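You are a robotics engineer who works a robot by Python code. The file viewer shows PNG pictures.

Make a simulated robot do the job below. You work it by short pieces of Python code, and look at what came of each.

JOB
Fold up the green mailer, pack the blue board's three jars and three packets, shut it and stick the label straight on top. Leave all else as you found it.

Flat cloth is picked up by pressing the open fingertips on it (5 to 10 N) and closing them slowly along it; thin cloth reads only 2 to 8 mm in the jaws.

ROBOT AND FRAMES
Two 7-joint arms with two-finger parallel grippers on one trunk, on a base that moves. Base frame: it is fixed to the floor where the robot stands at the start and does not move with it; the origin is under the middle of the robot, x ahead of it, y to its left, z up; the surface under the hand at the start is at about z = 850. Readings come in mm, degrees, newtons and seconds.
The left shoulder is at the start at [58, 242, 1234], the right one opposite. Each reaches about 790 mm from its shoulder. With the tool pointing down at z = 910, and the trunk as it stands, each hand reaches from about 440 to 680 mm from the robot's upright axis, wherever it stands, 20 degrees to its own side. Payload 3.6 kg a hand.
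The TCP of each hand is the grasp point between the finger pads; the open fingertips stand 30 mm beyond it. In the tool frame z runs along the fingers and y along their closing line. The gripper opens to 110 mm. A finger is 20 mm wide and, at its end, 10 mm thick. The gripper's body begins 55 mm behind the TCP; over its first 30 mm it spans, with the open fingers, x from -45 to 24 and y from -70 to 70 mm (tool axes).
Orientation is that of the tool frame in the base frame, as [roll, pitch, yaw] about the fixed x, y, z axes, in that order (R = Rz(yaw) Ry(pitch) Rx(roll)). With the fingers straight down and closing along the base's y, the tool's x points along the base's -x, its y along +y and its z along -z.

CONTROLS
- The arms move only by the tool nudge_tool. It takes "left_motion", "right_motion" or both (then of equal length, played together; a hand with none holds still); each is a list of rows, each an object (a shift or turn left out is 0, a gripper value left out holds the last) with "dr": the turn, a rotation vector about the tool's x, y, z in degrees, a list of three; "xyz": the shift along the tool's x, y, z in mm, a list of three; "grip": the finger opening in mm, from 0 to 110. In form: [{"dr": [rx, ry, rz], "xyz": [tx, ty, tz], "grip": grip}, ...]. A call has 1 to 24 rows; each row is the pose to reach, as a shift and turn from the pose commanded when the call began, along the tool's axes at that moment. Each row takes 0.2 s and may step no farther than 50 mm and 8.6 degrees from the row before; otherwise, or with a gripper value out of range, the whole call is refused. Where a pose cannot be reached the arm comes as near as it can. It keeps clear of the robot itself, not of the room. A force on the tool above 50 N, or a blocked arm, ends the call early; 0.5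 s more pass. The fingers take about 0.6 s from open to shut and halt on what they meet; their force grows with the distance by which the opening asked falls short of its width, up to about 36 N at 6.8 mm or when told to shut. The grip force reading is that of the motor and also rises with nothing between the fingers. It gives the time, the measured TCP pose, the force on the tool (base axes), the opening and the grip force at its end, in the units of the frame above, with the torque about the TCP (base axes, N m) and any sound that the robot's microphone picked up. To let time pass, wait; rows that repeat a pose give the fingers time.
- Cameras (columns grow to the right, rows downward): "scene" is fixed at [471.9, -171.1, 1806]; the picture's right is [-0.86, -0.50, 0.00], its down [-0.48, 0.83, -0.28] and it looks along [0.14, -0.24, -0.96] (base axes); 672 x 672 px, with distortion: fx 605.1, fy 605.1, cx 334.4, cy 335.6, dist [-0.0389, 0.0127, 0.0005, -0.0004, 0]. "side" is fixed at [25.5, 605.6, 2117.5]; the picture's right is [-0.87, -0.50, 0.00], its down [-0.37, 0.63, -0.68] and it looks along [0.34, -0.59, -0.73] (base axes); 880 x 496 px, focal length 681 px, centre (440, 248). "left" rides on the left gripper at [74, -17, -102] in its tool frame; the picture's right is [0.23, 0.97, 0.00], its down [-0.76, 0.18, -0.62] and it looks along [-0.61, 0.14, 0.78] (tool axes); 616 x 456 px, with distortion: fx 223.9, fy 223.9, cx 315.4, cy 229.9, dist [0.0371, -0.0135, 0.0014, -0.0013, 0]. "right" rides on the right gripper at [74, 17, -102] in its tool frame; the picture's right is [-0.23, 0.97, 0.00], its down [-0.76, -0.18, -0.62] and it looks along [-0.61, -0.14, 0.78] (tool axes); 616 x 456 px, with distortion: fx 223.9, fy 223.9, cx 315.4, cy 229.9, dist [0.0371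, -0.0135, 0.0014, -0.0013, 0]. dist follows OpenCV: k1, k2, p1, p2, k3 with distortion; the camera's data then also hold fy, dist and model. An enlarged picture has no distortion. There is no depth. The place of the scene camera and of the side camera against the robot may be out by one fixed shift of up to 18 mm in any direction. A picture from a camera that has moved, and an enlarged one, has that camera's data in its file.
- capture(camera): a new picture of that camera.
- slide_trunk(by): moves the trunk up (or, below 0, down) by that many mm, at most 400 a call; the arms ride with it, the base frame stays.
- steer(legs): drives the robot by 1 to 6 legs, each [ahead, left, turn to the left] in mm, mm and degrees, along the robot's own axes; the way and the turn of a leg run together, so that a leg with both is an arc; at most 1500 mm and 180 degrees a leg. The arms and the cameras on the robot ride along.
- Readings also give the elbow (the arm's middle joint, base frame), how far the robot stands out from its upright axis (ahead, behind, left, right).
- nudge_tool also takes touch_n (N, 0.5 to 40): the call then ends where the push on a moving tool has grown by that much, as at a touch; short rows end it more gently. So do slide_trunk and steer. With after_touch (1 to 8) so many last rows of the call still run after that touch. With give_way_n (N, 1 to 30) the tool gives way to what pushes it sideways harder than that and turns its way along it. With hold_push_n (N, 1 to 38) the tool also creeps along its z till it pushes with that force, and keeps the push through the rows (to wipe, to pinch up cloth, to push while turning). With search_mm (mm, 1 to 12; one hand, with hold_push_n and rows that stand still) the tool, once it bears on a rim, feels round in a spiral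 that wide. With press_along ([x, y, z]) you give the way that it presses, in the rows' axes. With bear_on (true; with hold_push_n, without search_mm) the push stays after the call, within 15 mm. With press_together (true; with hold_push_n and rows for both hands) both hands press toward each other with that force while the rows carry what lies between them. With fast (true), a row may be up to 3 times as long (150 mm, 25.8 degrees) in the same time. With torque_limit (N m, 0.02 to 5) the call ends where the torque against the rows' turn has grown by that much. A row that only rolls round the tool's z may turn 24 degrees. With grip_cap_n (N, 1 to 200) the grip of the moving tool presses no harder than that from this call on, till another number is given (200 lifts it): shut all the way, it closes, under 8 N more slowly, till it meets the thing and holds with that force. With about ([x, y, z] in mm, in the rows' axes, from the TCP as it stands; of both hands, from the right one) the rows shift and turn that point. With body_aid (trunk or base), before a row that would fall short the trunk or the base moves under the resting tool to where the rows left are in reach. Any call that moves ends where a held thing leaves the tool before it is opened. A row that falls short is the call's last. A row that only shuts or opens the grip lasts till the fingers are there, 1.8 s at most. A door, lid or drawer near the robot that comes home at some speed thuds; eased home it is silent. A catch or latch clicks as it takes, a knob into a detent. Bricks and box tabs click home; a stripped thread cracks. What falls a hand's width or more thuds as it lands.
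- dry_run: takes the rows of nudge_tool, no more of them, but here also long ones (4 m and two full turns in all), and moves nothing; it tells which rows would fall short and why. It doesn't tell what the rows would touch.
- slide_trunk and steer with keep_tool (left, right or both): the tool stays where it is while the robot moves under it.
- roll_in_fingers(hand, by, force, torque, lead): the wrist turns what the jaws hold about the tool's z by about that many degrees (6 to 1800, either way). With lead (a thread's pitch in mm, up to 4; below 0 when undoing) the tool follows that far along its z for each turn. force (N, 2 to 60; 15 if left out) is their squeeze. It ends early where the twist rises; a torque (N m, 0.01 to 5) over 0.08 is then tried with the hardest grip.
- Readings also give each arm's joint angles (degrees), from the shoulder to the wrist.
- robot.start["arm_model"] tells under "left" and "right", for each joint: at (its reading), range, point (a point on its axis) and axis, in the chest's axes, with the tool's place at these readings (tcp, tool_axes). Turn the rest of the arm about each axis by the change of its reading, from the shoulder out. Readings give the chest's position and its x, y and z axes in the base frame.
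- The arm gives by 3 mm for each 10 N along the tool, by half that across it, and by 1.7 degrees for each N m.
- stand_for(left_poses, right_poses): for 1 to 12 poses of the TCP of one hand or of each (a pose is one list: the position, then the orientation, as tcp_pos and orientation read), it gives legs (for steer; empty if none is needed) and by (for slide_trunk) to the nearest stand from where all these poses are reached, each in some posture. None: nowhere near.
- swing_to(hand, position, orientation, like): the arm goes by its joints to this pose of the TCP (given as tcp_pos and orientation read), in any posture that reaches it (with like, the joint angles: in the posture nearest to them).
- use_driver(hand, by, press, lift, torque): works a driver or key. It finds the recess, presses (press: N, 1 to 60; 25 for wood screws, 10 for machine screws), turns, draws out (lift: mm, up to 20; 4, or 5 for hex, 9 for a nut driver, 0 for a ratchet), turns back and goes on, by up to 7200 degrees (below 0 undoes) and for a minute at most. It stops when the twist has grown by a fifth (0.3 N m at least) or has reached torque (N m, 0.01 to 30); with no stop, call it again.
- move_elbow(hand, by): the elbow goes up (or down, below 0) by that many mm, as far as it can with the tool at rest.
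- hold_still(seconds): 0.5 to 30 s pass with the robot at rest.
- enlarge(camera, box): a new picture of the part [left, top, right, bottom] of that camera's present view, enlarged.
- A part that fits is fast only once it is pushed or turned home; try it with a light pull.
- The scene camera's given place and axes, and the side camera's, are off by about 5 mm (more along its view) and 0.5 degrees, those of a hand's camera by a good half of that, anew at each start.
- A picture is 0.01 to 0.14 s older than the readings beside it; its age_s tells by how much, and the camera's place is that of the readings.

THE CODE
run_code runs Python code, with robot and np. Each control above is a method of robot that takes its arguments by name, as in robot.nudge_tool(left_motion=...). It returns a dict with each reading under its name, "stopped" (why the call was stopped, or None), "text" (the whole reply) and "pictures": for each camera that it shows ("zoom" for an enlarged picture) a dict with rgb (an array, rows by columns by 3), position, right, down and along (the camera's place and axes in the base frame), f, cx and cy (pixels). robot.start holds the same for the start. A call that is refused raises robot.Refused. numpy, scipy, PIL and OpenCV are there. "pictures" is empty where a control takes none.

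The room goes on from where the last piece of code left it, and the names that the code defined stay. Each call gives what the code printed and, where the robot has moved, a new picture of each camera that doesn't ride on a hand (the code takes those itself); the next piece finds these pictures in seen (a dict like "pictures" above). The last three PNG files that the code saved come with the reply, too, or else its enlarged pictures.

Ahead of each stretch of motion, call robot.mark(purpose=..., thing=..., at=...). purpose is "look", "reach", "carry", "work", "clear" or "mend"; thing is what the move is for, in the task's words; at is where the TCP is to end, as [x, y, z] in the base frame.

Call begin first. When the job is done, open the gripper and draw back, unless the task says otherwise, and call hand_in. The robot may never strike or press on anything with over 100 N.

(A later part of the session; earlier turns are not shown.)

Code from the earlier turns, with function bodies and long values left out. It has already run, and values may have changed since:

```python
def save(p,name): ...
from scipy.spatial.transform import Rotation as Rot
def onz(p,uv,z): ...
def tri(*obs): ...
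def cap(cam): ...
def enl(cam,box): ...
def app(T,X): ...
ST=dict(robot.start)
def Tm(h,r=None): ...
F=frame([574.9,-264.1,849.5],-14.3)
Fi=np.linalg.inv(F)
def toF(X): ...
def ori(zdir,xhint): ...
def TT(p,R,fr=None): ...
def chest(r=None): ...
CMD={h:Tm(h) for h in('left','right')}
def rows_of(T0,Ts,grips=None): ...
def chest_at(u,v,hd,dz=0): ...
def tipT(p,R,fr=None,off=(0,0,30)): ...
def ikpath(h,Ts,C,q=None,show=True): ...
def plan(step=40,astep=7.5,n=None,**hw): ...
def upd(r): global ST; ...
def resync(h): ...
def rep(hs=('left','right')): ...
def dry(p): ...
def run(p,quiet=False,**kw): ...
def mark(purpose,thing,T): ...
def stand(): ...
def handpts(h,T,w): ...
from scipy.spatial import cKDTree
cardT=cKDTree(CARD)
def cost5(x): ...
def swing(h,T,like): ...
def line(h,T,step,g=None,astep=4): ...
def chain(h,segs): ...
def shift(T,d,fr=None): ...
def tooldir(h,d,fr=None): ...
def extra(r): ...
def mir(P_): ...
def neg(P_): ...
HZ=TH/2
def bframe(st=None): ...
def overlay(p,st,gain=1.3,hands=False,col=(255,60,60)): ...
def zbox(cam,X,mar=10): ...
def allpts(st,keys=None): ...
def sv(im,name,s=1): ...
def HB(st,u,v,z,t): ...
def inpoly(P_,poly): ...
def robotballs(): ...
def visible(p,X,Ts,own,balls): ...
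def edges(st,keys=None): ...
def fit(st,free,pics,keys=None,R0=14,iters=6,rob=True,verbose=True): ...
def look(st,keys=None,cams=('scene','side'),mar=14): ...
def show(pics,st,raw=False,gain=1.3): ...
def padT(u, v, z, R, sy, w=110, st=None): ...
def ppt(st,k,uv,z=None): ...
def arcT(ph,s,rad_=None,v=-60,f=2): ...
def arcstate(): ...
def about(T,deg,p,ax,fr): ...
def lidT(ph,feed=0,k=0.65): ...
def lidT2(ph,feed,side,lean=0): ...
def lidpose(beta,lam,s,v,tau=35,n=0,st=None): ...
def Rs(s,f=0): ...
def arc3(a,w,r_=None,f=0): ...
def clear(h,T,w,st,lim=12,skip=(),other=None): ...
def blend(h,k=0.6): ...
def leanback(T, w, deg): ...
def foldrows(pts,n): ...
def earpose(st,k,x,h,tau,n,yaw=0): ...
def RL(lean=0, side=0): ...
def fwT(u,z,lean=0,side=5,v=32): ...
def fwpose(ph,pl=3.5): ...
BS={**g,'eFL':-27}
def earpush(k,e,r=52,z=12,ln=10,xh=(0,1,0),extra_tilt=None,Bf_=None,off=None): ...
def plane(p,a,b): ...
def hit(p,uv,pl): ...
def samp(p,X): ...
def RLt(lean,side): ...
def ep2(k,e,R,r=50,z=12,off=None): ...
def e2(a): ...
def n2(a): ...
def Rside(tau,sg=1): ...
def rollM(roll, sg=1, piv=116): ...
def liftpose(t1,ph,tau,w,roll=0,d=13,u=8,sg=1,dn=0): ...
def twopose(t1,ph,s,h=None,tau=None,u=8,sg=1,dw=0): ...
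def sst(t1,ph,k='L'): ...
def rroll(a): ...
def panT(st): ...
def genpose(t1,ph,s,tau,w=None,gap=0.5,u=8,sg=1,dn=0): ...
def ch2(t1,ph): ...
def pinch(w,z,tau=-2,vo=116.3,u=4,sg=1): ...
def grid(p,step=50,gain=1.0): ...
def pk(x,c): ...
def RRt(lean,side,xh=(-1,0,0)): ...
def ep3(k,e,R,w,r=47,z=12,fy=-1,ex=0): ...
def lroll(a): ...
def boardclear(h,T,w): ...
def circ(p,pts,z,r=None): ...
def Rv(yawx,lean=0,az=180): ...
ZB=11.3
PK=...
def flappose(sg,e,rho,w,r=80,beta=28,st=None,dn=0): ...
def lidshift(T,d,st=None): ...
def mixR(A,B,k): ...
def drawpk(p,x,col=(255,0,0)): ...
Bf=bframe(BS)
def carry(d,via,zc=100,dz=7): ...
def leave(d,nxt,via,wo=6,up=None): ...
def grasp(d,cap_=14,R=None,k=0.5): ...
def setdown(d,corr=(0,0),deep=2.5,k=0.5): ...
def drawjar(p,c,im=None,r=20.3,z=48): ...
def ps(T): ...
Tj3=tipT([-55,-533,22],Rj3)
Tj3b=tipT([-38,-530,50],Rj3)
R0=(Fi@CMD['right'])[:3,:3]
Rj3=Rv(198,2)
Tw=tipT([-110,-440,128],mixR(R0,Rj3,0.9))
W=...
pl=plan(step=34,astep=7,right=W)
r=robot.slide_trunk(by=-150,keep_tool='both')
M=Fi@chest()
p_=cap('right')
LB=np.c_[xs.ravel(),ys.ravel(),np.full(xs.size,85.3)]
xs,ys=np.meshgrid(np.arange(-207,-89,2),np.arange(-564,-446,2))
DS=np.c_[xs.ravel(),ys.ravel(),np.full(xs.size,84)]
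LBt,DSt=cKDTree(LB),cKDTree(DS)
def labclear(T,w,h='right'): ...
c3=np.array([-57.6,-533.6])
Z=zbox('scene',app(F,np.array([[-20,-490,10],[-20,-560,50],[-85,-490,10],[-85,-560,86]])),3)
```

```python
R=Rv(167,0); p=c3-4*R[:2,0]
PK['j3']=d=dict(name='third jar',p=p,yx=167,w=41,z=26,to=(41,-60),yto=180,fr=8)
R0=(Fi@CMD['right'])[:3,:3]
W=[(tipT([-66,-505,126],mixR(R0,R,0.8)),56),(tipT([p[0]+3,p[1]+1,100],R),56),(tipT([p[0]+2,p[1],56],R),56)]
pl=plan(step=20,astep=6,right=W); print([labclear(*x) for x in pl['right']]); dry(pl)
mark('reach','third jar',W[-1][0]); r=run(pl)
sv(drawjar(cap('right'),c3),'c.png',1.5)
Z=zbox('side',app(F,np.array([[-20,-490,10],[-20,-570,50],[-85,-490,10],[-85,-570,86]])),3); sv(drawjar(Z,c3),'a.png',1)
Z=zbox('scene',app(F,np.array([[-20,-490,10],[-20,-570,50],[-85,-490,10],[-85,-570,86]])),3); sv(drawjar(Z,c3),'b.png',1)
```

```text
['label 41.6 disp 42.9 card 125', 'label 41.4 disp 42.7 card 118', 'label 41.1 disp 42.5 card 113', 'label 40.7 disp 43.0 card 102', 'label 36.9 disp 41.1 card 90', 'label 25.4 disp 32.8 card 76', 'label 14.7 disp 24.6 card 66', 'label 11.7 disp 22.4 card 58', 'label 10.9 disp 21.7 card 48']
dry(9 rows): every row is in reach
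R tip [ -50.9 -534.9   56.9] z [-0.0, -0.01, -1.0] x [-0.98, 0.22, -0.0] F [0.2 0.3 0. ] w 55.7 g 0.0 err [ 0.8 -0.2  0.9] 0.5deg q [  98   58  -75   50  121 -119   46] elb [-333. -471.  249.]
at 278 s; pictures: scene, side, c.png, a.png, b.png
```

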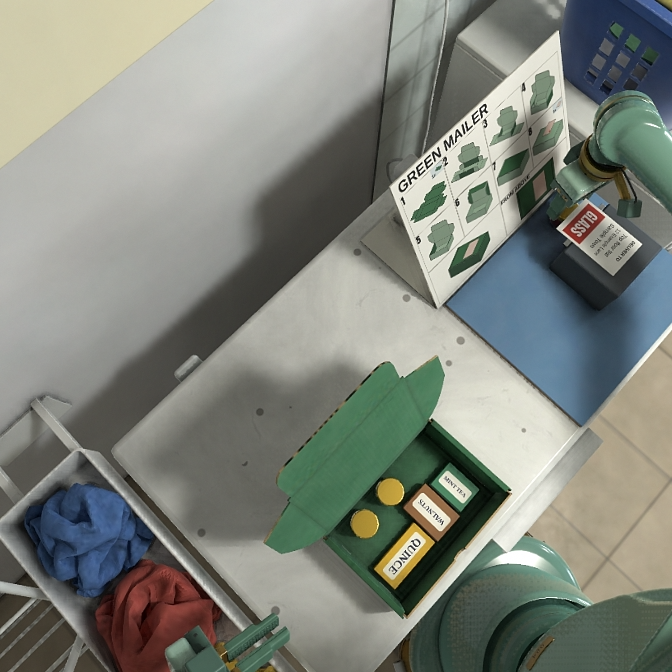

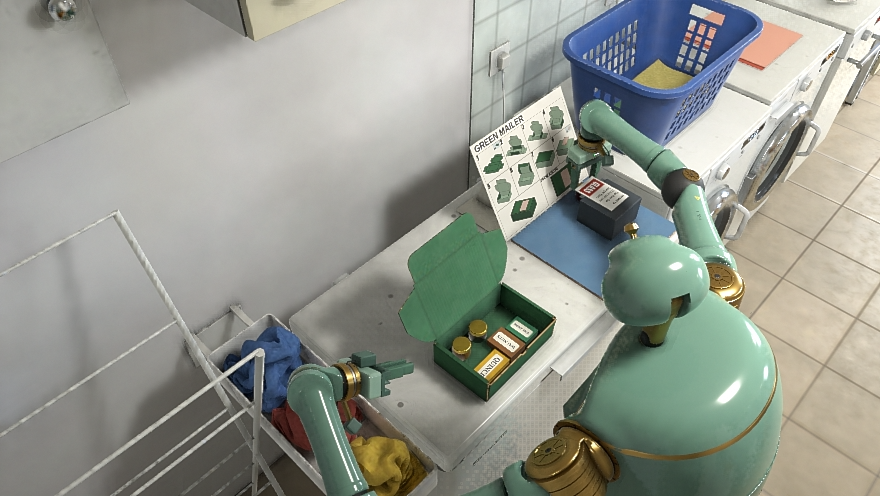

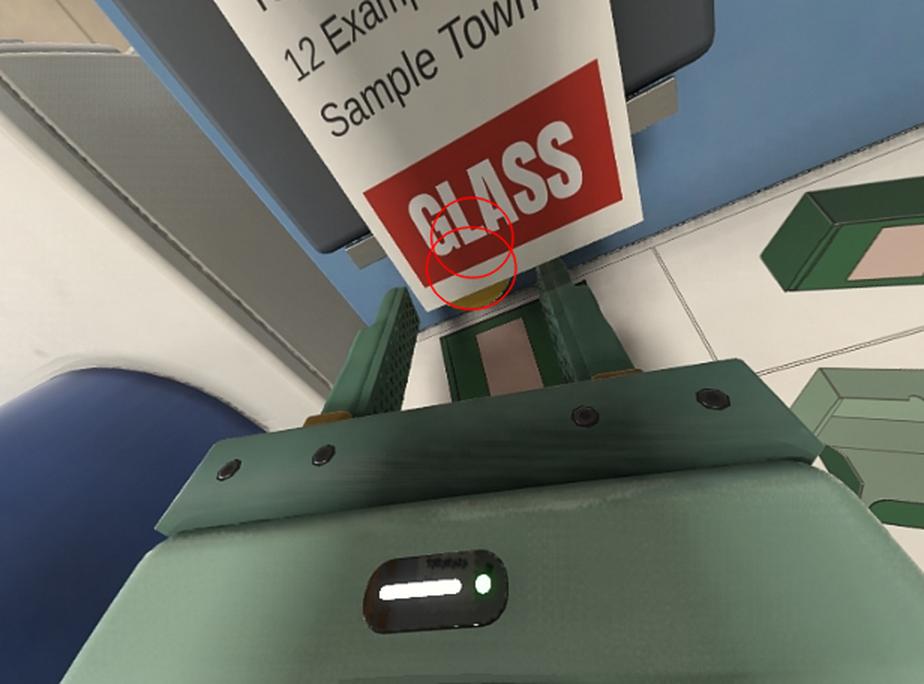

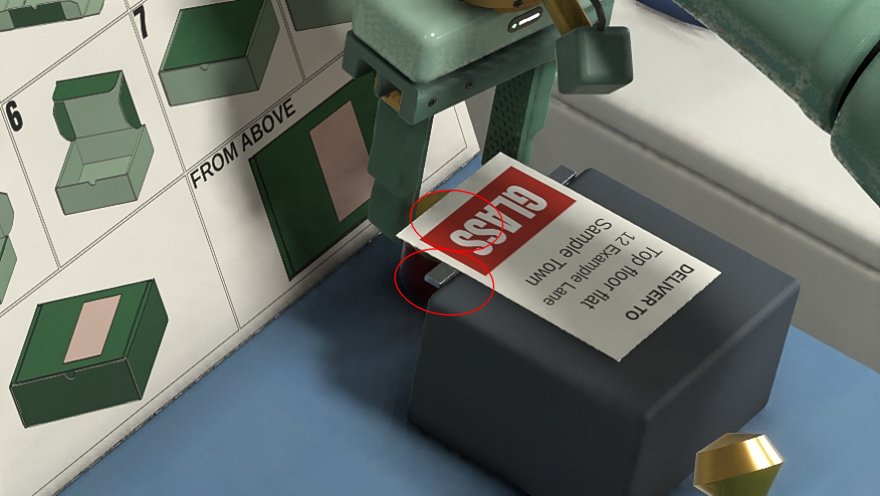

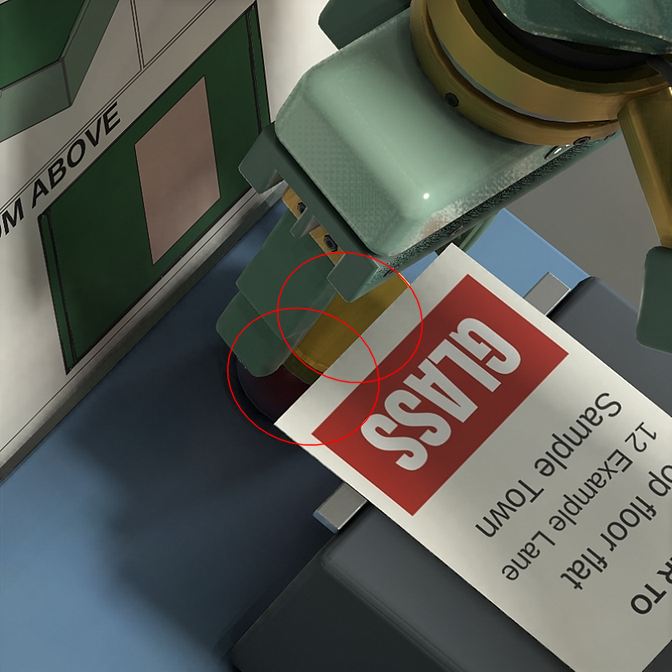

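```python
LABQ=cap('right'); LABZ=enl('right',[230,20,460,220])
d=PK['j3']; r=grasp(d,16)
if 37<ST['right_width']<48:
    blend('right',0.4); T0=CMD['right']; R0=(Fi@T0)[:3,:3]; p0=app(Fi@T0,[0,0,30])
    d['lean']=1.5; Tp=tipT([*d['to'],d['z']-ZB+3],Rv(180,1.5),Bf); Rp=(Fi@Tp)[:3,:3]; pt=app(Fi@Tp,[0,0,30])
    W=[tipT(p0+[4,0,7],R0),tipT(p0+[19,2,30],R0),tipT(p0+[21,6,70],R0),tipT(p0+[10,45,104],R0),tipT([-135,-330,128],mixR(R0,Rp,0.5)),tipT([pt[0]-18,-150,120],Rp),tipT([pt[0]-6,pt[1]-8,104],Rp),tipT([pt[0],pt[1],70],Rp),shift(Tp,[0,0,24])]
    pl=plan(step=24,astep=7,right=W); print(len(pl['right']),[c for c in[clear('right',T,41,BS,lim=9) for T,w in pl['right']] if c])
    dr=dry(pl)
    if 'every row' in dr['text']:
        mark('carry','third jar',Tp); r=run(pl); print('in box',app(np.linalg.inv(Bf)@Tm('right'),[0,0,30]).round(1))
save(cap('right'),'a.png')
```

```text
R tip [ -55.5 -534.1   25.6] z [0.0, -0.0, -1.0] x [-0.97, 0.23, -0.0] F [ 0.8 -0.5  2.1] w 39.5 g 13.6 err [-1.9  0.4 -0.4] 0.4deg q [  93   59  -74   52  119 -113   45] elb [-338. -475.  235.]
28 []
dry(28 rows): every row is in reach
  >> stopped in row 7 (right hand): the held thing left the tool; the commanded pose is now the measured one
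R tip [ -45.2 -489.2  129.4] z [0.01, 0.0, -1.0] x [-0.98, 0.22, -0.01] F [-0.   0.1 -0.5] w 29.1 g 0.1 err [0. 0. 0.] 0.0deg q [ 106   56  -75   56  130 -133   63] elb [-328. -468.  277.]
in box [ 147.  -495.8  129.4]
at 282 s; pictures: scene, side, a.png
```

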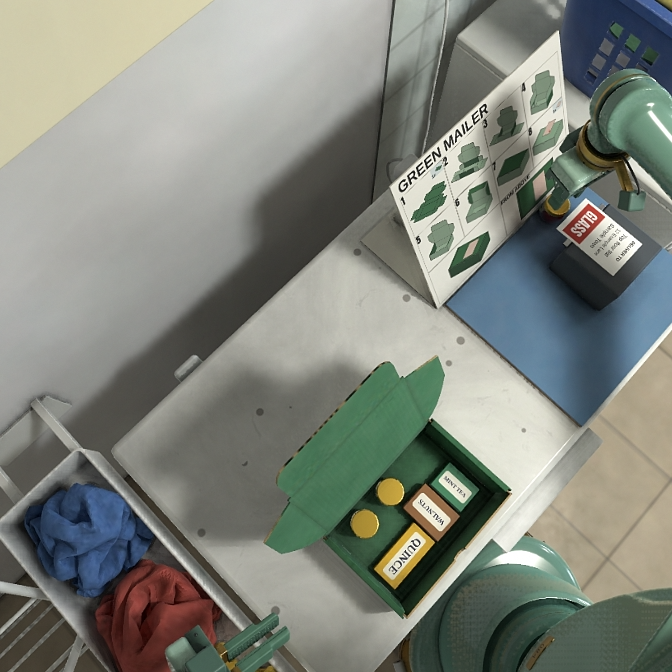

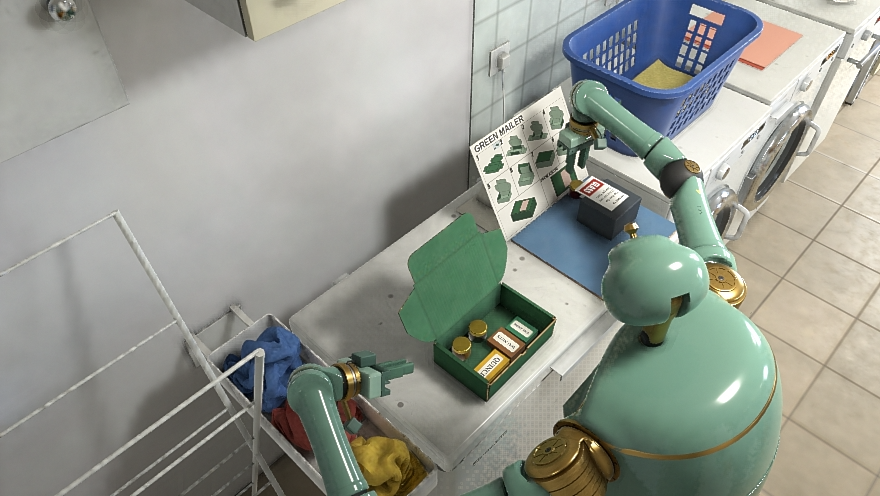

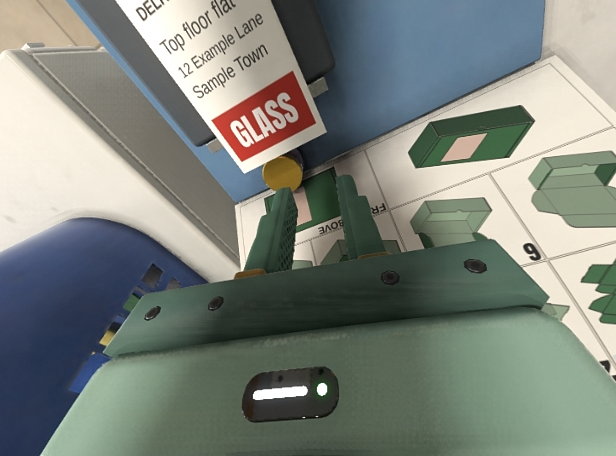

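```python
print(r['text'][:400])
box_=app(F,np.array([[-5,-490,10],[-5,-570,60],[-95,-480,10],[-95,-570,86]]))
Za=zbox('side',box_,3); Zb=zbox('scene',box_,3); Zc=enl('right',[220,110,350,210])
save(Za,'a.png'); save(Zb,'b.png'); save(Zc,'c.png')
```

```text
time: 282.4
left_tcp_pos: [477.1, 19.7, 1000.7]
left_orientation: [-133.9, 52.3, 116.5]
left_contact_force: [0.7, 0.3, 0.5]
left_torque: [0.01, 0.0, 0.01]
left_width: 12.2
left_gripper_force: 0.1
left_joint angles: [59.1, 50.8, -29.8, 93.1, 163.8, -112.7, -0.1]
left_elbow: [315.0, 308.4, 984.7]
right_tcp_pos: [410.1, -727.0, 1008.9]
right_orientation: [179.9, 0.3, 152.9]
right_contact_force: [0.0,
at 282 s; pictures: a.png, b.png, c.png
```

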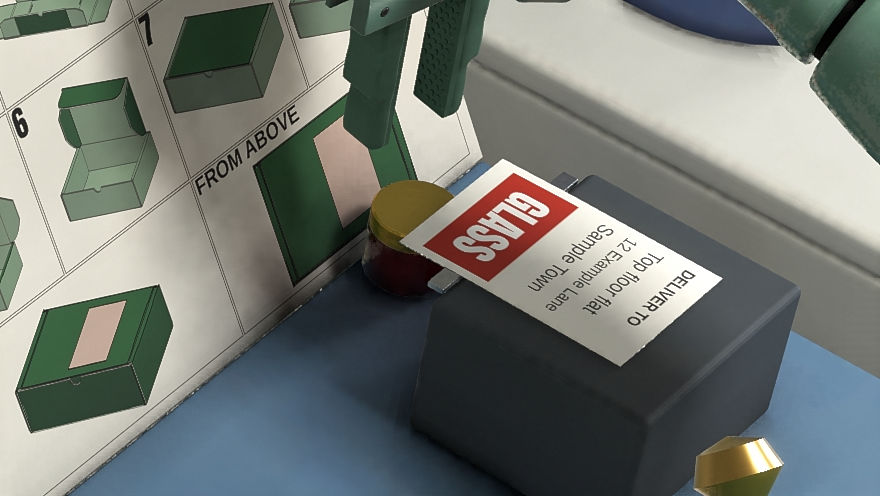

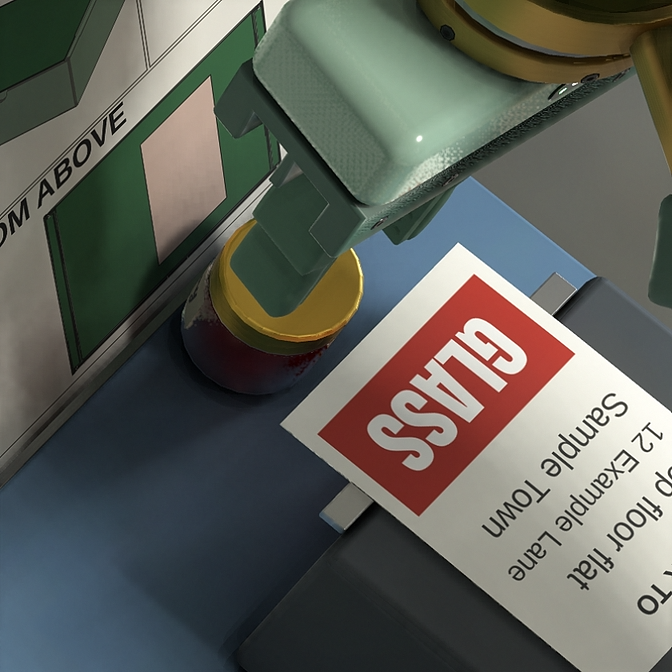

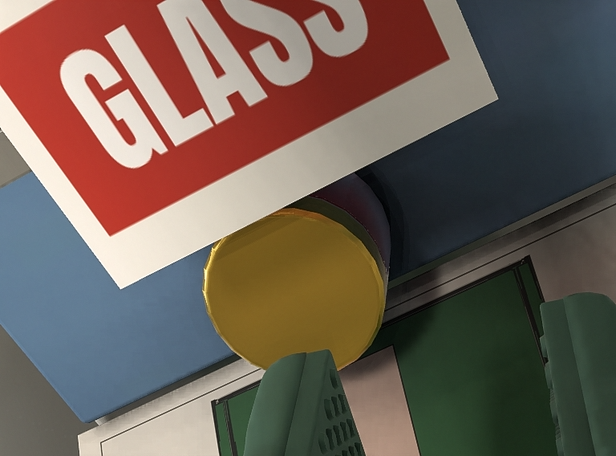

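```python
for z in(46,48,50):
    print(z,'scene',circ(Zb,[(221,270),(226,300),(250,327),(295,341),(340,326),(362,285),(352,250),(240,230)],z),'side',circ(Za,[(371,208),(385,186),(412,180),(440,187),(378,224),(395,233)],z),'hand',circ(Zc,[(205,290),(222,240),(280,209),(340,222),(378,265),(385,310),(365,352),(222,340)],z))
print('label',[toF(onz(Zb,q,849.5+85.3)).round(1) for q in[(458,242),(281,425)]],[toF(onz(Zc,q,849.5+85.3)).round(1) for q in[(121,289),(498,98)]])
for a,b,c in[((458,242),(502,159),(121,289)),((281,425),(401,242),(498,98))]:
    X,e=tri((Zb,a),(Za,b),(Zc,c)); print(toF(X).round(1),e)
```

```text
46 scene (array([ -36.7, -531.6,   20. ]), np.float64(0.24)) side (array([ -35.8, -531.4,   20. ]), np.float64(0.35)) hand (array([ -36.8, -532.3,   20.4]), np.float64(0.27))
48 scene (array([ -36.9, -530.3,   19.9]), np.float64(0.24)) side (array([ -36.9, -529.3,   19.9]), np.float64(0.35)) hand (array([ -37.5, -531.6,   20.3]), np.float64(0.27))
50 scene (array([ -37. , -529. ,   19.9]), np.float64(0.24)) side (array([ -38.1, -527.3,   19.9]), np.float64(0.35)) hand (array([ -38.2, -530.9,   20.1]), np.float64(0.27))
label [array([ -65.7, -545.9,   85.3]), array([ -66. , -469.6,   85.3])] [array([ -66.3, -546.5,   85.3]), array([ -66.4, -470.5,   85.3])]
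[ -65.5 -546.9   83.7] [0.1, 0.7, 0.6]
[ -66.  -470.6   84.2] [0.3, 0.2, 0.1]
at 282 s; pictures: none, as the robot has not moved
```

```python
c3=np.array([-36.6,-531.6]); d=PK['j3']; d.update(p=c3+[1.3,0],yx=180,lean=5,z=18.5,to=(46,-60),w=40)
R=Rv(180,5); R0=(Fi@CMD['right'])[:3,:3]
W=[(tipT([-38,-520,112],mixR(R0,R,0.7)),52),(tipT([-35.3,-531.6,78],R),58),(tipT([-35.3,-531.6,52],R),58)]
pl=plan(step=20,astep=6,right=W); print([labclear(*x) for x in pl['right']]); print(labclear(tipT([*d['p'],18.5],R),58)); dry(pl)
mark('mend','third jar',W[-1][0]); r=run(pl)
sv(drawjar(cap('right'),c3,z=46.3,r=20),'c.png',1.5)
```

```text
['label 37.5 disp 51.8 card 75', 'label 29.0 disp 48.1 card 68', 'label 21.5 disp 44.8 card 59', 'label 19.4 disp 44.4 card 49', 'label 17.7 disp 42.7 card 40']
label 12.9 disp 29.8 card 23
dry(5 rows): every row is in reach
R tip [ -34.5 -533.2   50.3] z [0.09, -0.01, -1.0] x [-1.0, 0.01, -0.09] F [-0.1 -0.1  0. ] w 57.7 g 0.0 err [ 0.7 -1.4 -1.7] 0.7deg q [  93   58  -68   52  114 -113   32] elb [-338. -476.  237.]
at 284 s; pictures: scene, side, c.png
```

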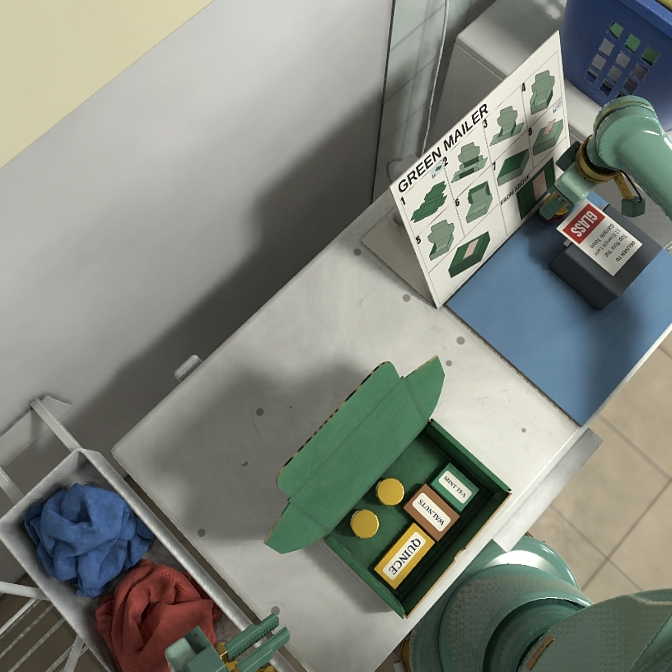

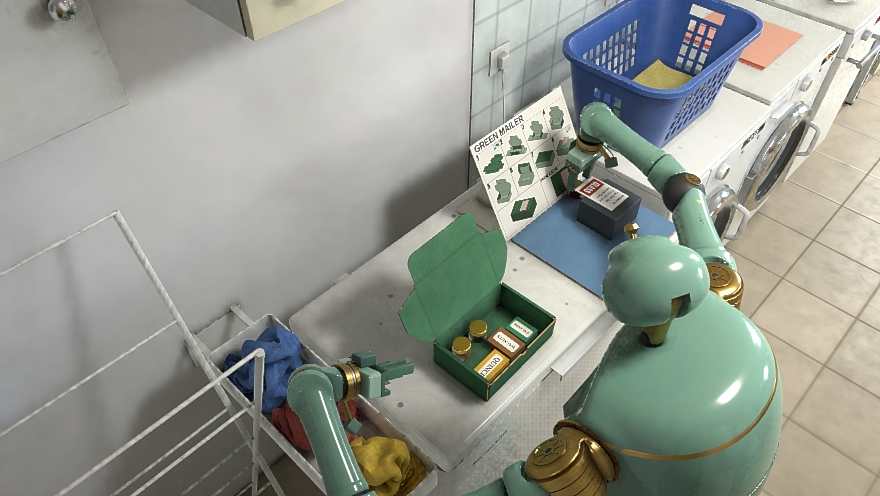

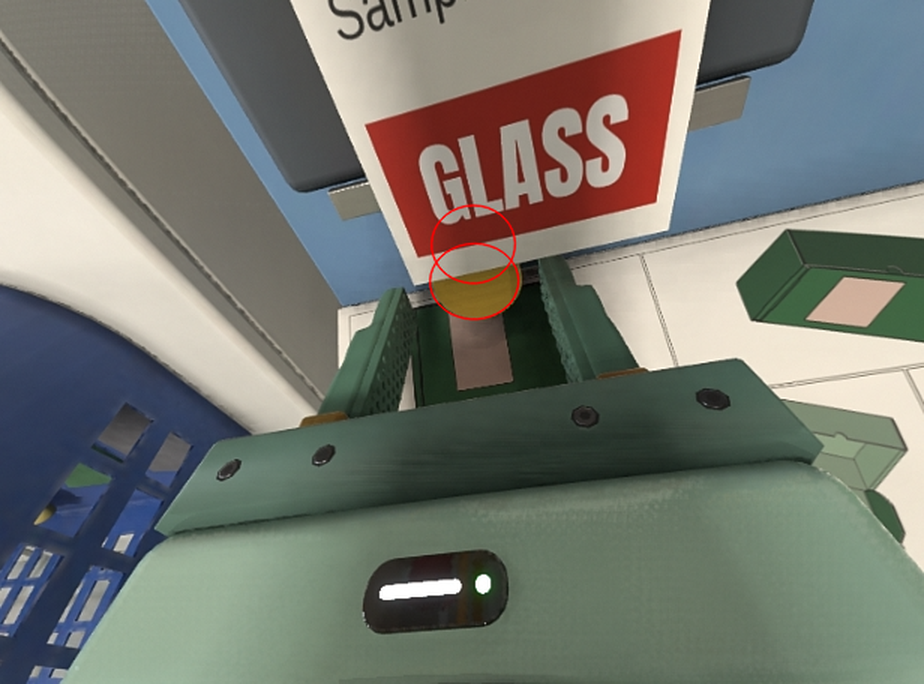

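```python
r=grasp(d,22)
if 37<ST['right_width']<48:
    blend('right',0.4); T0=CMD['right']; R0=(Fi@T0)[:3,:3]; p0=app(Fi@T0,[0,0,30])
    W=[tipT(p0+[0.5,0,10],R0),tipT(p0+[5,2,35],R0),tipT(p0+[7,6,62],R0)]
    mark('carry','third jar',W[-1]); r=run(plan(step=11,right=W))
save(cap('right'),'a.png'); save(zbox('side',app(F,np.array([[-5,-490,40],[-5,-570,130],[-95,-480,40],[-95,-570,130]])),3),'b.png')
```

```text
R tip [ -35.2 -531.3   20.2] z [0.09, -0.0, -1.0] x [-1.0, 0.0, -0.09] F [ 0.7  0.7 -0.8] w 40.6 g 20.5 err [0.1 0.4 1.7] 0.2deg q [  89   58  -67   52  112 -108   29] elb [-338. -474.  223.]
R tip [ -28.4 -527.5   79.3] z [0.09, -0.0, -1.0] x [-1.0, 0.0, -0.09] F [-0.3  0.8 -0.5] w 40.5 g 19.8 err [-0.1 -2.  -1.9] 0.1deg q [  97   56  -67   50  116 -119   34] elb [-329. -470.  250.]
at 288 s; pictures: scene, side, a.png, b.png
```

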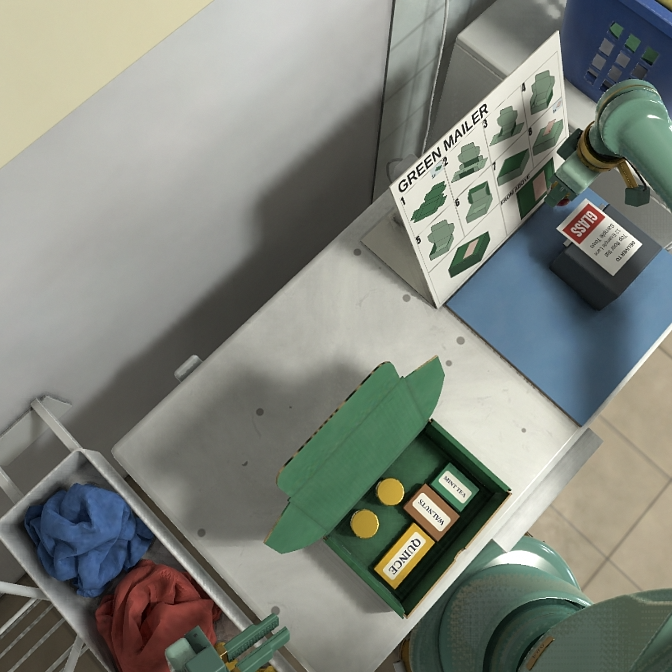

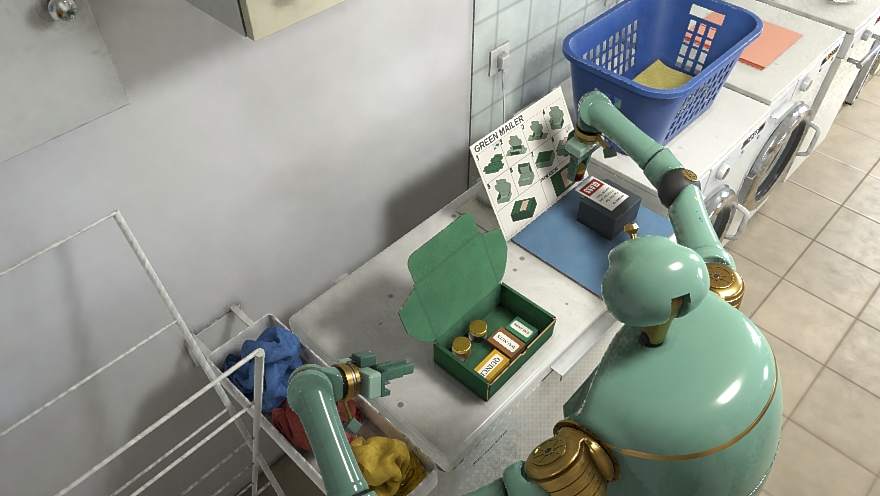

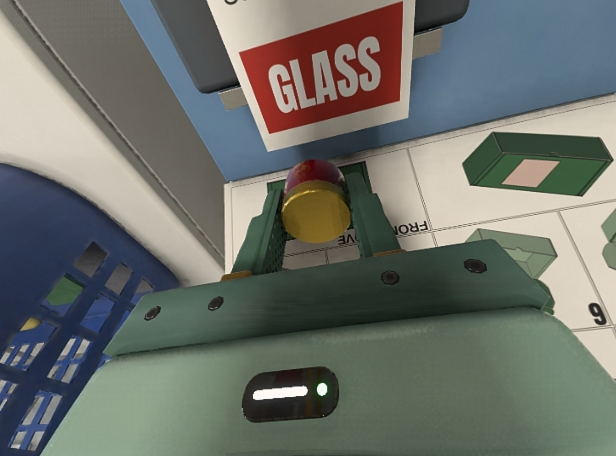

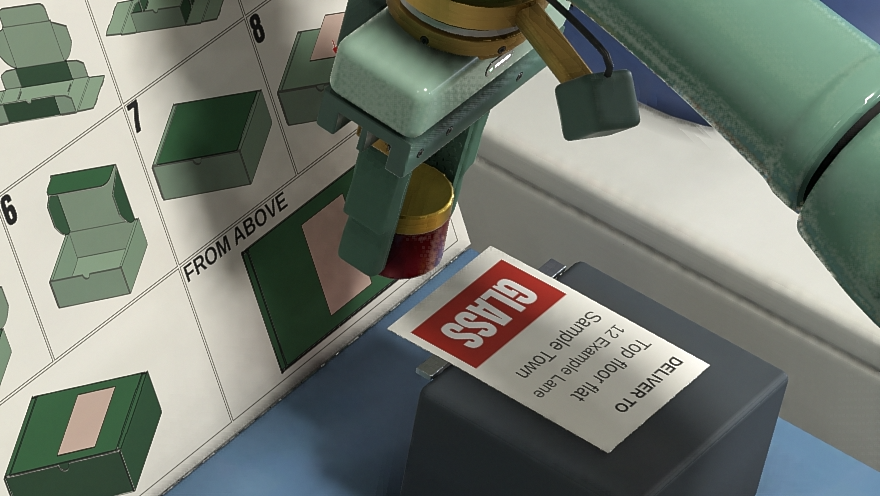

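```python
blend('right',0.4); T0=CMD['right']; R0=(Fi@T0)[:3,:3]; d['to']=(43.5,-58); d['z']=20
Tp=tipT([*d['to'],d['z']-ZB+3],Rv(180,5),Bf); Rp=(Fi@Tp)[:3,:3]; pt=app(Fi@Tp,[0,0,30])
W=[tipT([-32,-490,108],R0),tipT([-70,-400,118],R0),tipT([-150,-260,118],mixR(R0,Rp,0.6)),tipT([pt[0]-18,-140,114],Rp),tipT([pt[0]-6,pt[1]-8,100],Rp),tipT([pt[0],pt[1],68],Rp),shift(Tp,[0,0,22])]
pl=plan(step=26,astep=7,right=W); print(len(pl['right']),[c for c in[clear('right',T,41,BS,lim=9) for T,w in pl['right']] if c])
dr=dry(pl)
if 'every row' in dr['text']:
    mark('carry','third jar',Tp); r=run(pl); print('in box',app(np.linalg.inv(Bf)@Tm('right'),[0,0,30]).round(1))
    if not r.get('stopped') and ST['right_width']>37: setdown(d)
save(cap('right'),'a.png')
```

```text
23 []
dry(23 rows): every row is in reach
R tip [-162.8  -53.6   34.7] z [0.09, 0.0, -1.0] x [-1.0, -0.03, -0.09] F [-0.7 -0.5 -1.2] w 40.5 g 19.7 err [-1.9  0.8  1. ] 0.1deg q [ 101   28  -88  110  119 -111  118] elb [-239. -340.  246.]
in box [ 41.6 -57.1  34.7]
  >> stopped in row 7 (right hand): the force on the tool changed by as much as was asked; the commanded pose now lies on the row's line, as far along as the tool got
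R tip [-160.6  -55.6   12.4] z [0.09, 0.0, -1.0] x [-1.0, -0.03, -0.09] F [-0.3  0.  -0.3] w 40.5 g 20.1 err [0. 0. 0.] 0.0deg q [  96   28  -88  109  115 -110  118] elb [-242. -338.  229.]
in box [ 43.8 -59.2  12.4]
at 295 s; pictures: scene, side, a.png
```

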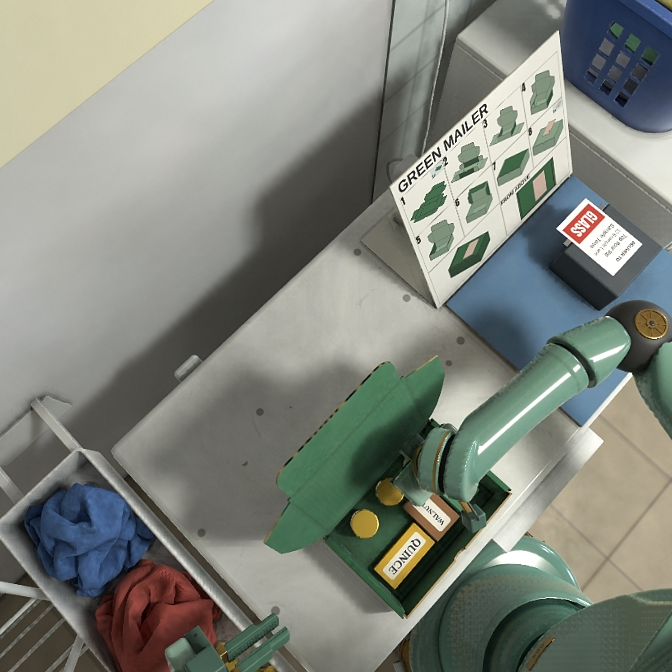

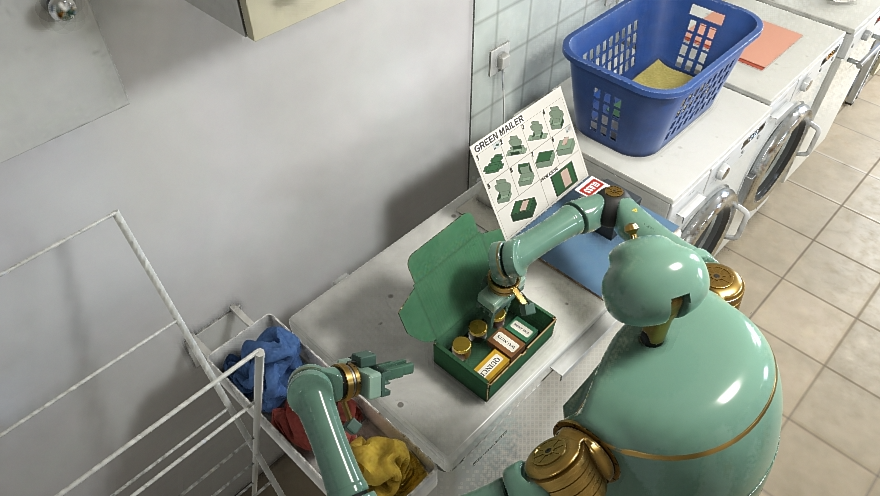

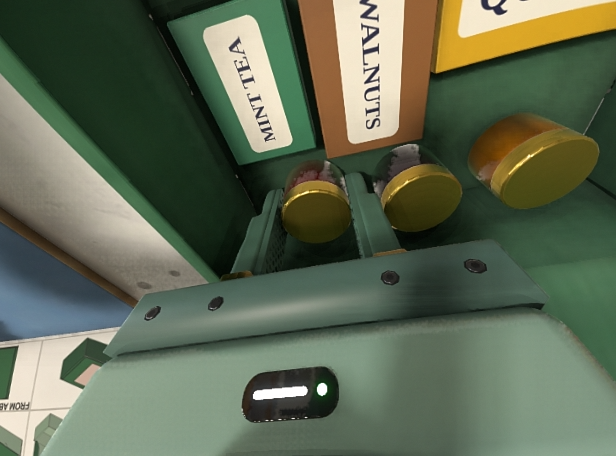

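```python
BETA=40
def fp(sg,e,w=None,st=None,r=70,dn=0):
    rho=np.interp(e,[0,45,89.9,90,150],[47,48,51,41,42])
    if w is None: w=np.interp(e,[0,45,75,89.9],[14,26,42,46]) if e<90 else rho*np.sin(np.radians(e))-1.2*np.cos(np.radians(e))+3.2+np.interp(e,[90,120],[2,0])
    return flappose(sg,e,rho,w,r=r,beta=BETA,st=st,dn=dn),float(w)
def tuckpose(al,t,a,w,rho,v=-76,side=0,corner='pad',st=None,dn=0):
    Hl=ppt(st or BS,'lid',(141.3,0))[[0,2]]; Q=Hl+145.1*e2(al)+rho*e2(al+t)+(1.2+dn)*e2(al+t-90)
    R=Rot.from_rotvec([0,-np.radians(a-90),0]).as_matrix()@RL(0,side); sy=np.sign(R[:,1]@np.array([np.sin(np.radians(a)),0,-np.cos(np.radians(a))]))
    return tipT([Q[0],v,Q[1]],R,Bf,off=(-10 if side>1 else 0,sy*(w/2+(10 if corner=='back' else 0)),30))
def backpose(v=-80,z=16,gap=0.5,pitch=42):
    b=np.radians(pitch); R=Rot.from_rotvec([0,0,np.radians(7)]).as_matrix()@ori([0,np.cos(b),-np.sin(b)],[0,-np.sin(b),-np.cos(b)]); sy=-np.sign(R[0,1])
    return tipT([74.9+gap,v,z],R,Bf,off=(0,sy*10,30))
far=(shift(CMD['left'],[0,0,900]),0)
for sg,h in((1,'left'),(-1,'right')):
    Ts=[lidshift(fp(sg,0)[0],[12,sg*28,-8])]+[fp(sg,e)[0] for e in(0,45,89.9,150)]
    for T,e in zip(Ts,(0,0,45,89.9,150)): print(h,app(Fi@T,[0,0,30]).round(),clear(h,T,fp(sg,e)[1],{**BS,'fL':e,'fR':e},lim=8,other=far))
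    pre=[shift(CMD[h],[0,0,85]),tipT([-170,-200,130],Rv(-135,25,-90))] if h=='right' else []
    if h=='left':
        tk=[tipT([-150,160,240],RL(0,35)),tuckpose(64,36,100,40,60),tuckpose(64,36,100,6,22),tuckpose(64,94,158,6,22),tuckpose(90,95,145,34,42),tuckpose(125,102,128,0,32,corner='back'),tuckpose(158,106,112,0,32,corner='back'),tipT([-55,-40,72],RL(5,0),Bf)]
    else: tk=[fp(sg,45)[0],shift(backpose(),[8,-50,45]),backpose()]
    ikpath(h,pre+Ts+tk,chest())
    print(robot.dry_run(**{h+'_motion':rows_of(CMD[h],pre+Ts+tk,[None]*len(pre+Ts+tk))})['text'])
for al in(64,90,110,130,150,180): print(al,clear('right',backpose(),0,{**BS,'lid':al-87.5,'fR':75,'fL':75,'tuck':95},lim=10,other=far))
```

```text
left [-79. 192. 125.] []
left [-91. 164. 118.] ['f-/fL 0']
left [-116.  151.  130.] ['f-/fL 0']
left [-122.  117.  134.] ['f+/lid 4', 'f+/fL 4', 'f-/fL 0']
left [-113.   81.  130.] ['f+/lid 2', 'f+/fL 2', 'f-/fL 0']
   left e=0.0 [  84   35  -53   63  163 -124   -3] elbow [-298.  423.  189.] d=541
   left e=0.1 [  87   38  -63   70  162 -110   -9] elbow [-302.  432.  199.] d=525
   left e=0.1 [  89   42  -67   80  162 -103   -8] elbow [-314.  450.  208.] d=498
   left e=0.1 [ 94  41 -75  83 161 -94 -11] elbow [-306.  444.  226.] d=489
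   left e=0.0 [ 97  36 -81  80 161 -88 -14] elbow [-289.  421.  236.] d=496
   left e=0.0 [ 133   49 -102   99  160  -86  -20] elbow [-362.  476.  369.] d=435
   left e=0.0 [ 139  -15 -107   48  160 -110    4] elbow [-305.  155.  425.] d=573
   left e=0.1 [ 136  -17 -114   44  160 -104   -3] elbow [-297.  146.  407.] d=578
   left e=0.1 [ 159  -22 -127  102   90  -72   63] elbow [-376.  121.  482.] d=422
   left e=0.2 [ 166  -18 -115  111  107  -72   57] elbow [-407.  137.  512.] d=388
   left e=0.2 [ 166  -16 -112  113  122  -64   47] elbow [-408.  144.  515.] d=382
   left e=0.0 [ 164  -21 -117  112  132  -49   33] elbow [-398.  122.  498.] d=385
   left e=0.0 [ 155  -14 -127  108  153  -49    4] elbow [-353.  163.  484.] d=402
left hand would fall short: row 9, 10, 11, 12, 13 (row 9: the arm would meet the other arm; short by 37.0 mm and 45.0 degrees; the last pose is in reach with the trunk moved by -50.0 mm; with body_aid the robot looks for a place from which the rows are in reach)
right [ -69. -180.  125.] []
right [ -82. -153.  118.] ['f+/fR 0']
right [-108. -141.  130.] ['f+/fR 1']
right [-116. -108.  134.] ['f+/fR 0', 'f-/lid 4', 'f-/fR 4']
right [-109.  -71.  130.] ['f+/fR 1', 'f-/lid 2', 'f-/fR 2']
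   right e=0.2 [ 110   28  -88  109  130 -113  119] elbow [-242. -339.  296.] d=398
   right e=0.0 [  87   62  -57  114  141 -109   48] elbow [-359. -489.  230.] d=376
   right e=4.8 [  77   34  -35   62  163 -142   10] elbow [-277. -382.  164.] d=544
   right e=0.0 [  71   31  -27   70  160 -142   16] elbow [-280. -368.  137.] d=526
   right e=0.0 [  68   31  -24   80  160 -141   23] elbow [-290. -373.  124.] d=498
   right e=0.1 [  65   25  -19   84  158 -145   31] elbow [-284. -342.  106.] d=486
   right e=0.1 [  65   17  -16   82  153 -149   35] elbow [-275. -301.   97.] d=491
   right e=0.0 [  67   31  -23   80  160 -142   23] elbow [-290. -371.  123.] d=498
   right e=0.0 [  51   17   -4   93  143 -155    9] elbow [-322. -311.   43.] d=454
   right e=0.1 [  45    6   -2   95  131 -156    5] elbow [-341. -254.   13.] d=450
every row is in reach
64 ['f+/base 7', 'f+/back -1', 'f+/eBR -0', 'f+/oR -0', 'f+/sR 8', 'f+/iR 3', 'f-/back 9', 'body/lid 10', 'body/fR 7', 'cam/low 25']
90 ['f+/base 7', 'f+/back -1', 'f+/eBR -0', 'f+/oR -0', 'f+/sR 8', 'f+/iR 3', 'f-/back 9', 'cam/low 25']
110 ['f+/base 7', 'f+/back -1', 'f+/eBR -0', 'f+/oR -0', 'f+/sR 8', 'f+/iR 3', 'f-/back 9', 'cam/low 25']
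130 ['f+/base 7', 'f+/back -1', 'f+/eBR -0', 'f+/oR -0', 'f+/sR 8', 'f+/iR 3', 'f-/back 9', 'cam/low 25']
150 ['f+/base 7', 'f+/back -1', 'f+/eBR -0', 'f+/fR 9', 'f+/oR -0', 'f+/sR 8', 'f+/iR 3', 'f-/back 9', 'cam/low 25']
180 ['f+/base 7', 'f+/back -1', 'f+/eBR -0', 'f+/fR 4', 'f+/oR -0', 'f+/sR 8', 'f+/iR 3', 'f-/back 9', 'cam/low 25']
at 295 s; pictures: scene, side
```

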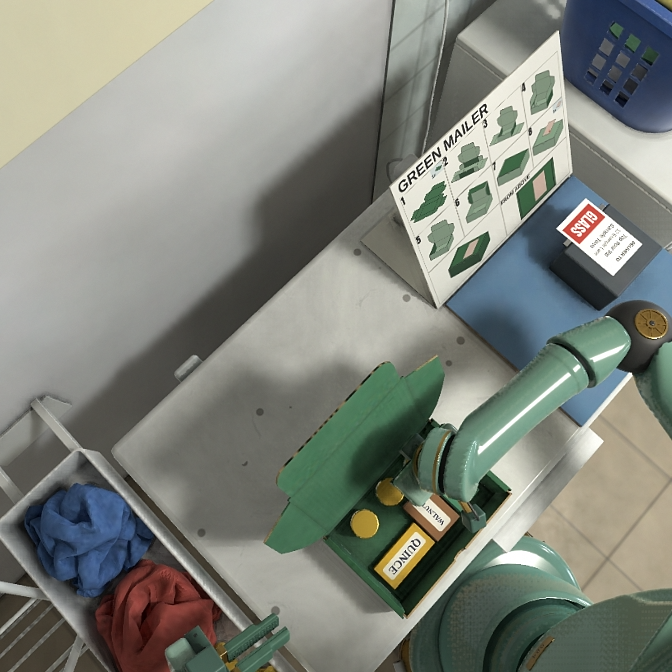

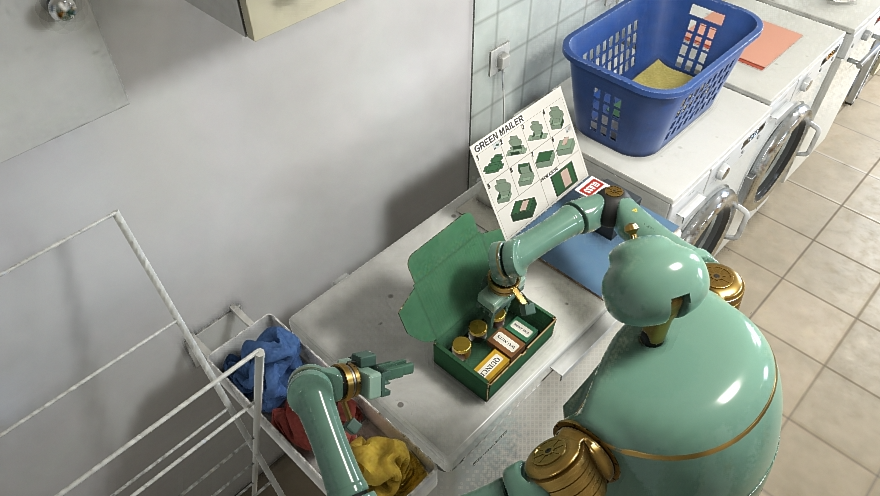

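```python
C_lo=chest(); C_hi=chest_at(*stand())
GAM=22; BETA=36
def Rflap(sg,beta=None,gam=None):
    b=np.radians(BETA if beta is None else beta); g_=np.radians(GAM if gam is None else gam)
    z=np.array([-np.sin(b)*np.cos(g_),-sg*np.cos(b)*np.cos(g_),-np.sin(g_)]); return ori(z,[-np.cos(b),sg*np.sin(b),0])
def fp(sg,e,st=None,r=70,dn=0,w=None):
    # lid-panel coordinates; the front finger pushes the flap, the rear one backs the lid
    R=Rflap(sg); a=np.radians(e); rho=np.interp(e,[0,45,80,100,150],[48,48,46,42,42])
    ed=np.array([0,sg*np.cos(a),np.sin(a)]); N=np.array([0,sg*np.sin(a),-np.cos(a)]); O=np.array([141.3+r,sg*105,HZ])
    loc=np.array([[x,-sg*y,z] for x in(-10,10) for y in(0,10) for z in np.arange(30,1,-1.)])   # front finger, pad plane y=0
    X=loc@R.T; lead=X[(loc[:,2]==30)&(loc[:,0]==-10)].mean(0)
    P=O+rho*ed-lead; Y=X+P-O; m=(Y@ed<58.5); P=P+N*((1.2+dn)-(Y[m]@N).min())
    yd=sg*R[:,1]   # from the front pad to the rear pad
    pts=np.array([[x,0,z] for x in(-10,10) for z in np.arange(30,-50,-2.)])@R.T+P; m=sg*pts[:,1]<106.5
    wn=((pts[m,2]-(HZ-1.2-0.8)).max()/-yd[2]) if m.any() else None
    if w is None: w=wn if (wn and e>=100) else float(np.interp(e,[0,40,70,100],[14,26,46,50]))
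    return TT(P+yd*w/2,R,panT(st or BS)['lid']),float(w)
for sg,h in((1,'left'),(-1,'right')):
    es=(0,20,45,70,90,100,120,135,150); Ts=[lidshift(fp(sg,0)[0],[10,sg*28,-2])]+[fp(sg,e)[0] for e in es]
    for T,e in zip(Ts,(0,)+es): print(h,e,app(Fi@T,[0,0,30]).round(),'w %.0f'%fp(sg,e)[1],clear(h,T,fp(sg,e)[1],{**BS,'fL':e,'fR':e},lim=6,other=far))
    Ts=[Ts[0],Ts[3],Ts[-1]]
    if h=='left':
        q0=[60,49,-58,73,164,-101,-31]; pre=[]
        tk=[tipT([-150,160,240],RL(0,35)),tuckpose(64,36,100,40,60),tuckpose(64,36,100,6,22),tuckpose(64,94,158,6,22),tuckpose(90,95,145,34,42),tuckpose(125,102,128,0,32,corner='back'),tuckpose(158,106,112,0,32,corner='back'),tipT([-55,-40,72],RL(5,0),Bf)]
    else:
        q0=[83,28,-91,95,102,-101,109]; pre=[shift(CMD[h],[0,0,150]),tipT([-170,-200,150],Rv(-135,25,-90))]; tk=[fp(sg,45)[0],shift(backpose(),[8,-50,45]),backpose()]
    ikpath(h,pre+Ts+tk,C_hi,q0)
```

```text
left 0 [-80. 196. 126.] w 14 []
left 0 [-86. 168. 118.] w 14 ['f-/fL 0']
left 20 [-102.  168.  126.] w 20 ['f-/fL 0']
left 45 [-116.  160.  134.] w 29 ['f-/fL 1']
left 70 [-119.  144.  138.] w 46 ['f-/fL 1']
left 90 [-119.  127.  138.] w 49 ['f-/fL 1']
left 100 [-118.  119.  138.] w 45 ['f-/fL 1']
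left 120 [-113.  105.  136.] w 47 ['f-/fL 1']
left 135 [-108.   97.  134.] w 46 ['f-/fL 1']
left 150 [-104.   90.  131.] w 42 ['f-/fL 0']
   left e=0.0 [  94   45 -109   75  162  -58  -50] elbow [-361.  461.  366.] d=512
   left e=0.2 [ 102   46 -119   89  162  -45  -51] elbow [-365.  466.  397.] d=469
   left e=0.1 [ 102   35 -121   87  162  -37  -49] elbow [-330.  421.  400.] d=476
   left e=0.0 [ 127   41 -128   96  161  -62  -48] elbow [-377.  449.  497.] d=446
   left e=0.0 [ 126  -20 -129   49  161  -85  -12] elbow [-329.  136.  510.] d=570
   left e=0.2 [ 117  -22 -130   39  157  -87  -15] elbow [-319.  125.  469.] d=585
   left e=0.2 [ 123  -22 -133   93   73  -86   71] elbow [-327.  126.  493.] d=457
   left e=0.0 [ 131  -22 -124  106   88  -84   72] elbow [-349.  122.  533.] d=408
   left e=0.2 [ 133  -22 -121  109   97  -72   63] elbow [-354.  122.  541.] d=398
   left e=0.2 [ 123  -22 -125  104  101  -62   52] elbow [-329.  125.  497.] d=415
   left e=0.0 [ 126  -19 -136   98  130  -43   12] elbow [-326.  144.  510.] d=439
right 0 [ -70. -184.  126.] w 14 []
right 0 [ -77. -157.  118.] w 14 ['f+/fR 0']
right 20 [ -93. -158.  126.] w 20 ['f+/fR 0']
right 45 [-107. -150.  134.] w 29 ['f+/fR 1']
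right 70 [-111. -134.  138.] w 46 ['f+/fR 1']
right 90 [-112. -118.  138.] w 49 ['f+/fR 1']
right 100 [-112. -109.  138.] w 45 ['f+/fR 1']
right 120 [-107.  -95.  136.] w 47 ['f+/fR 0']
right 135 [-103.  -87.  134.] w 46 ['f+/fR 0']
right 150 [-99. -79. 131.] w 42 ['f+/fR 0']
   right e=0.0 [  95   26  -90  100  119 -108  109] elbow [-275. -330.  381.] d=430
   right e=0.0 [ 70  59 -63 106 125 -96  32] elbow [-391. -477.  317.] d=409
   right e=0.0 [ 57  44 -44  74 131 -90 -25] elbow [-366. -424.  250.] d=513
   right e=0.1 [ 54  48 -47  89 127 -81 -19] elbow [-383. -442.  251.] d=468
   right e=0.1 [ 59  41 -54  89 120 -75 -14] elbow [-354. -408.  247.] d=470
   right e=0.1 [ 55  48 -47  89 127 -81 -19] elbow [-383. -442.  252.] d=468
   right e=0.0 [ 53  36 -48  72 129 -94 -50] elbow [-357. -387.  219.] d=521
   right e=0.1 [ 52  30 -53  69 123 -85 -54] elbow [-353. -359.  202.] d=528
at 295 s; pictures: none, as the robot has not moved
```

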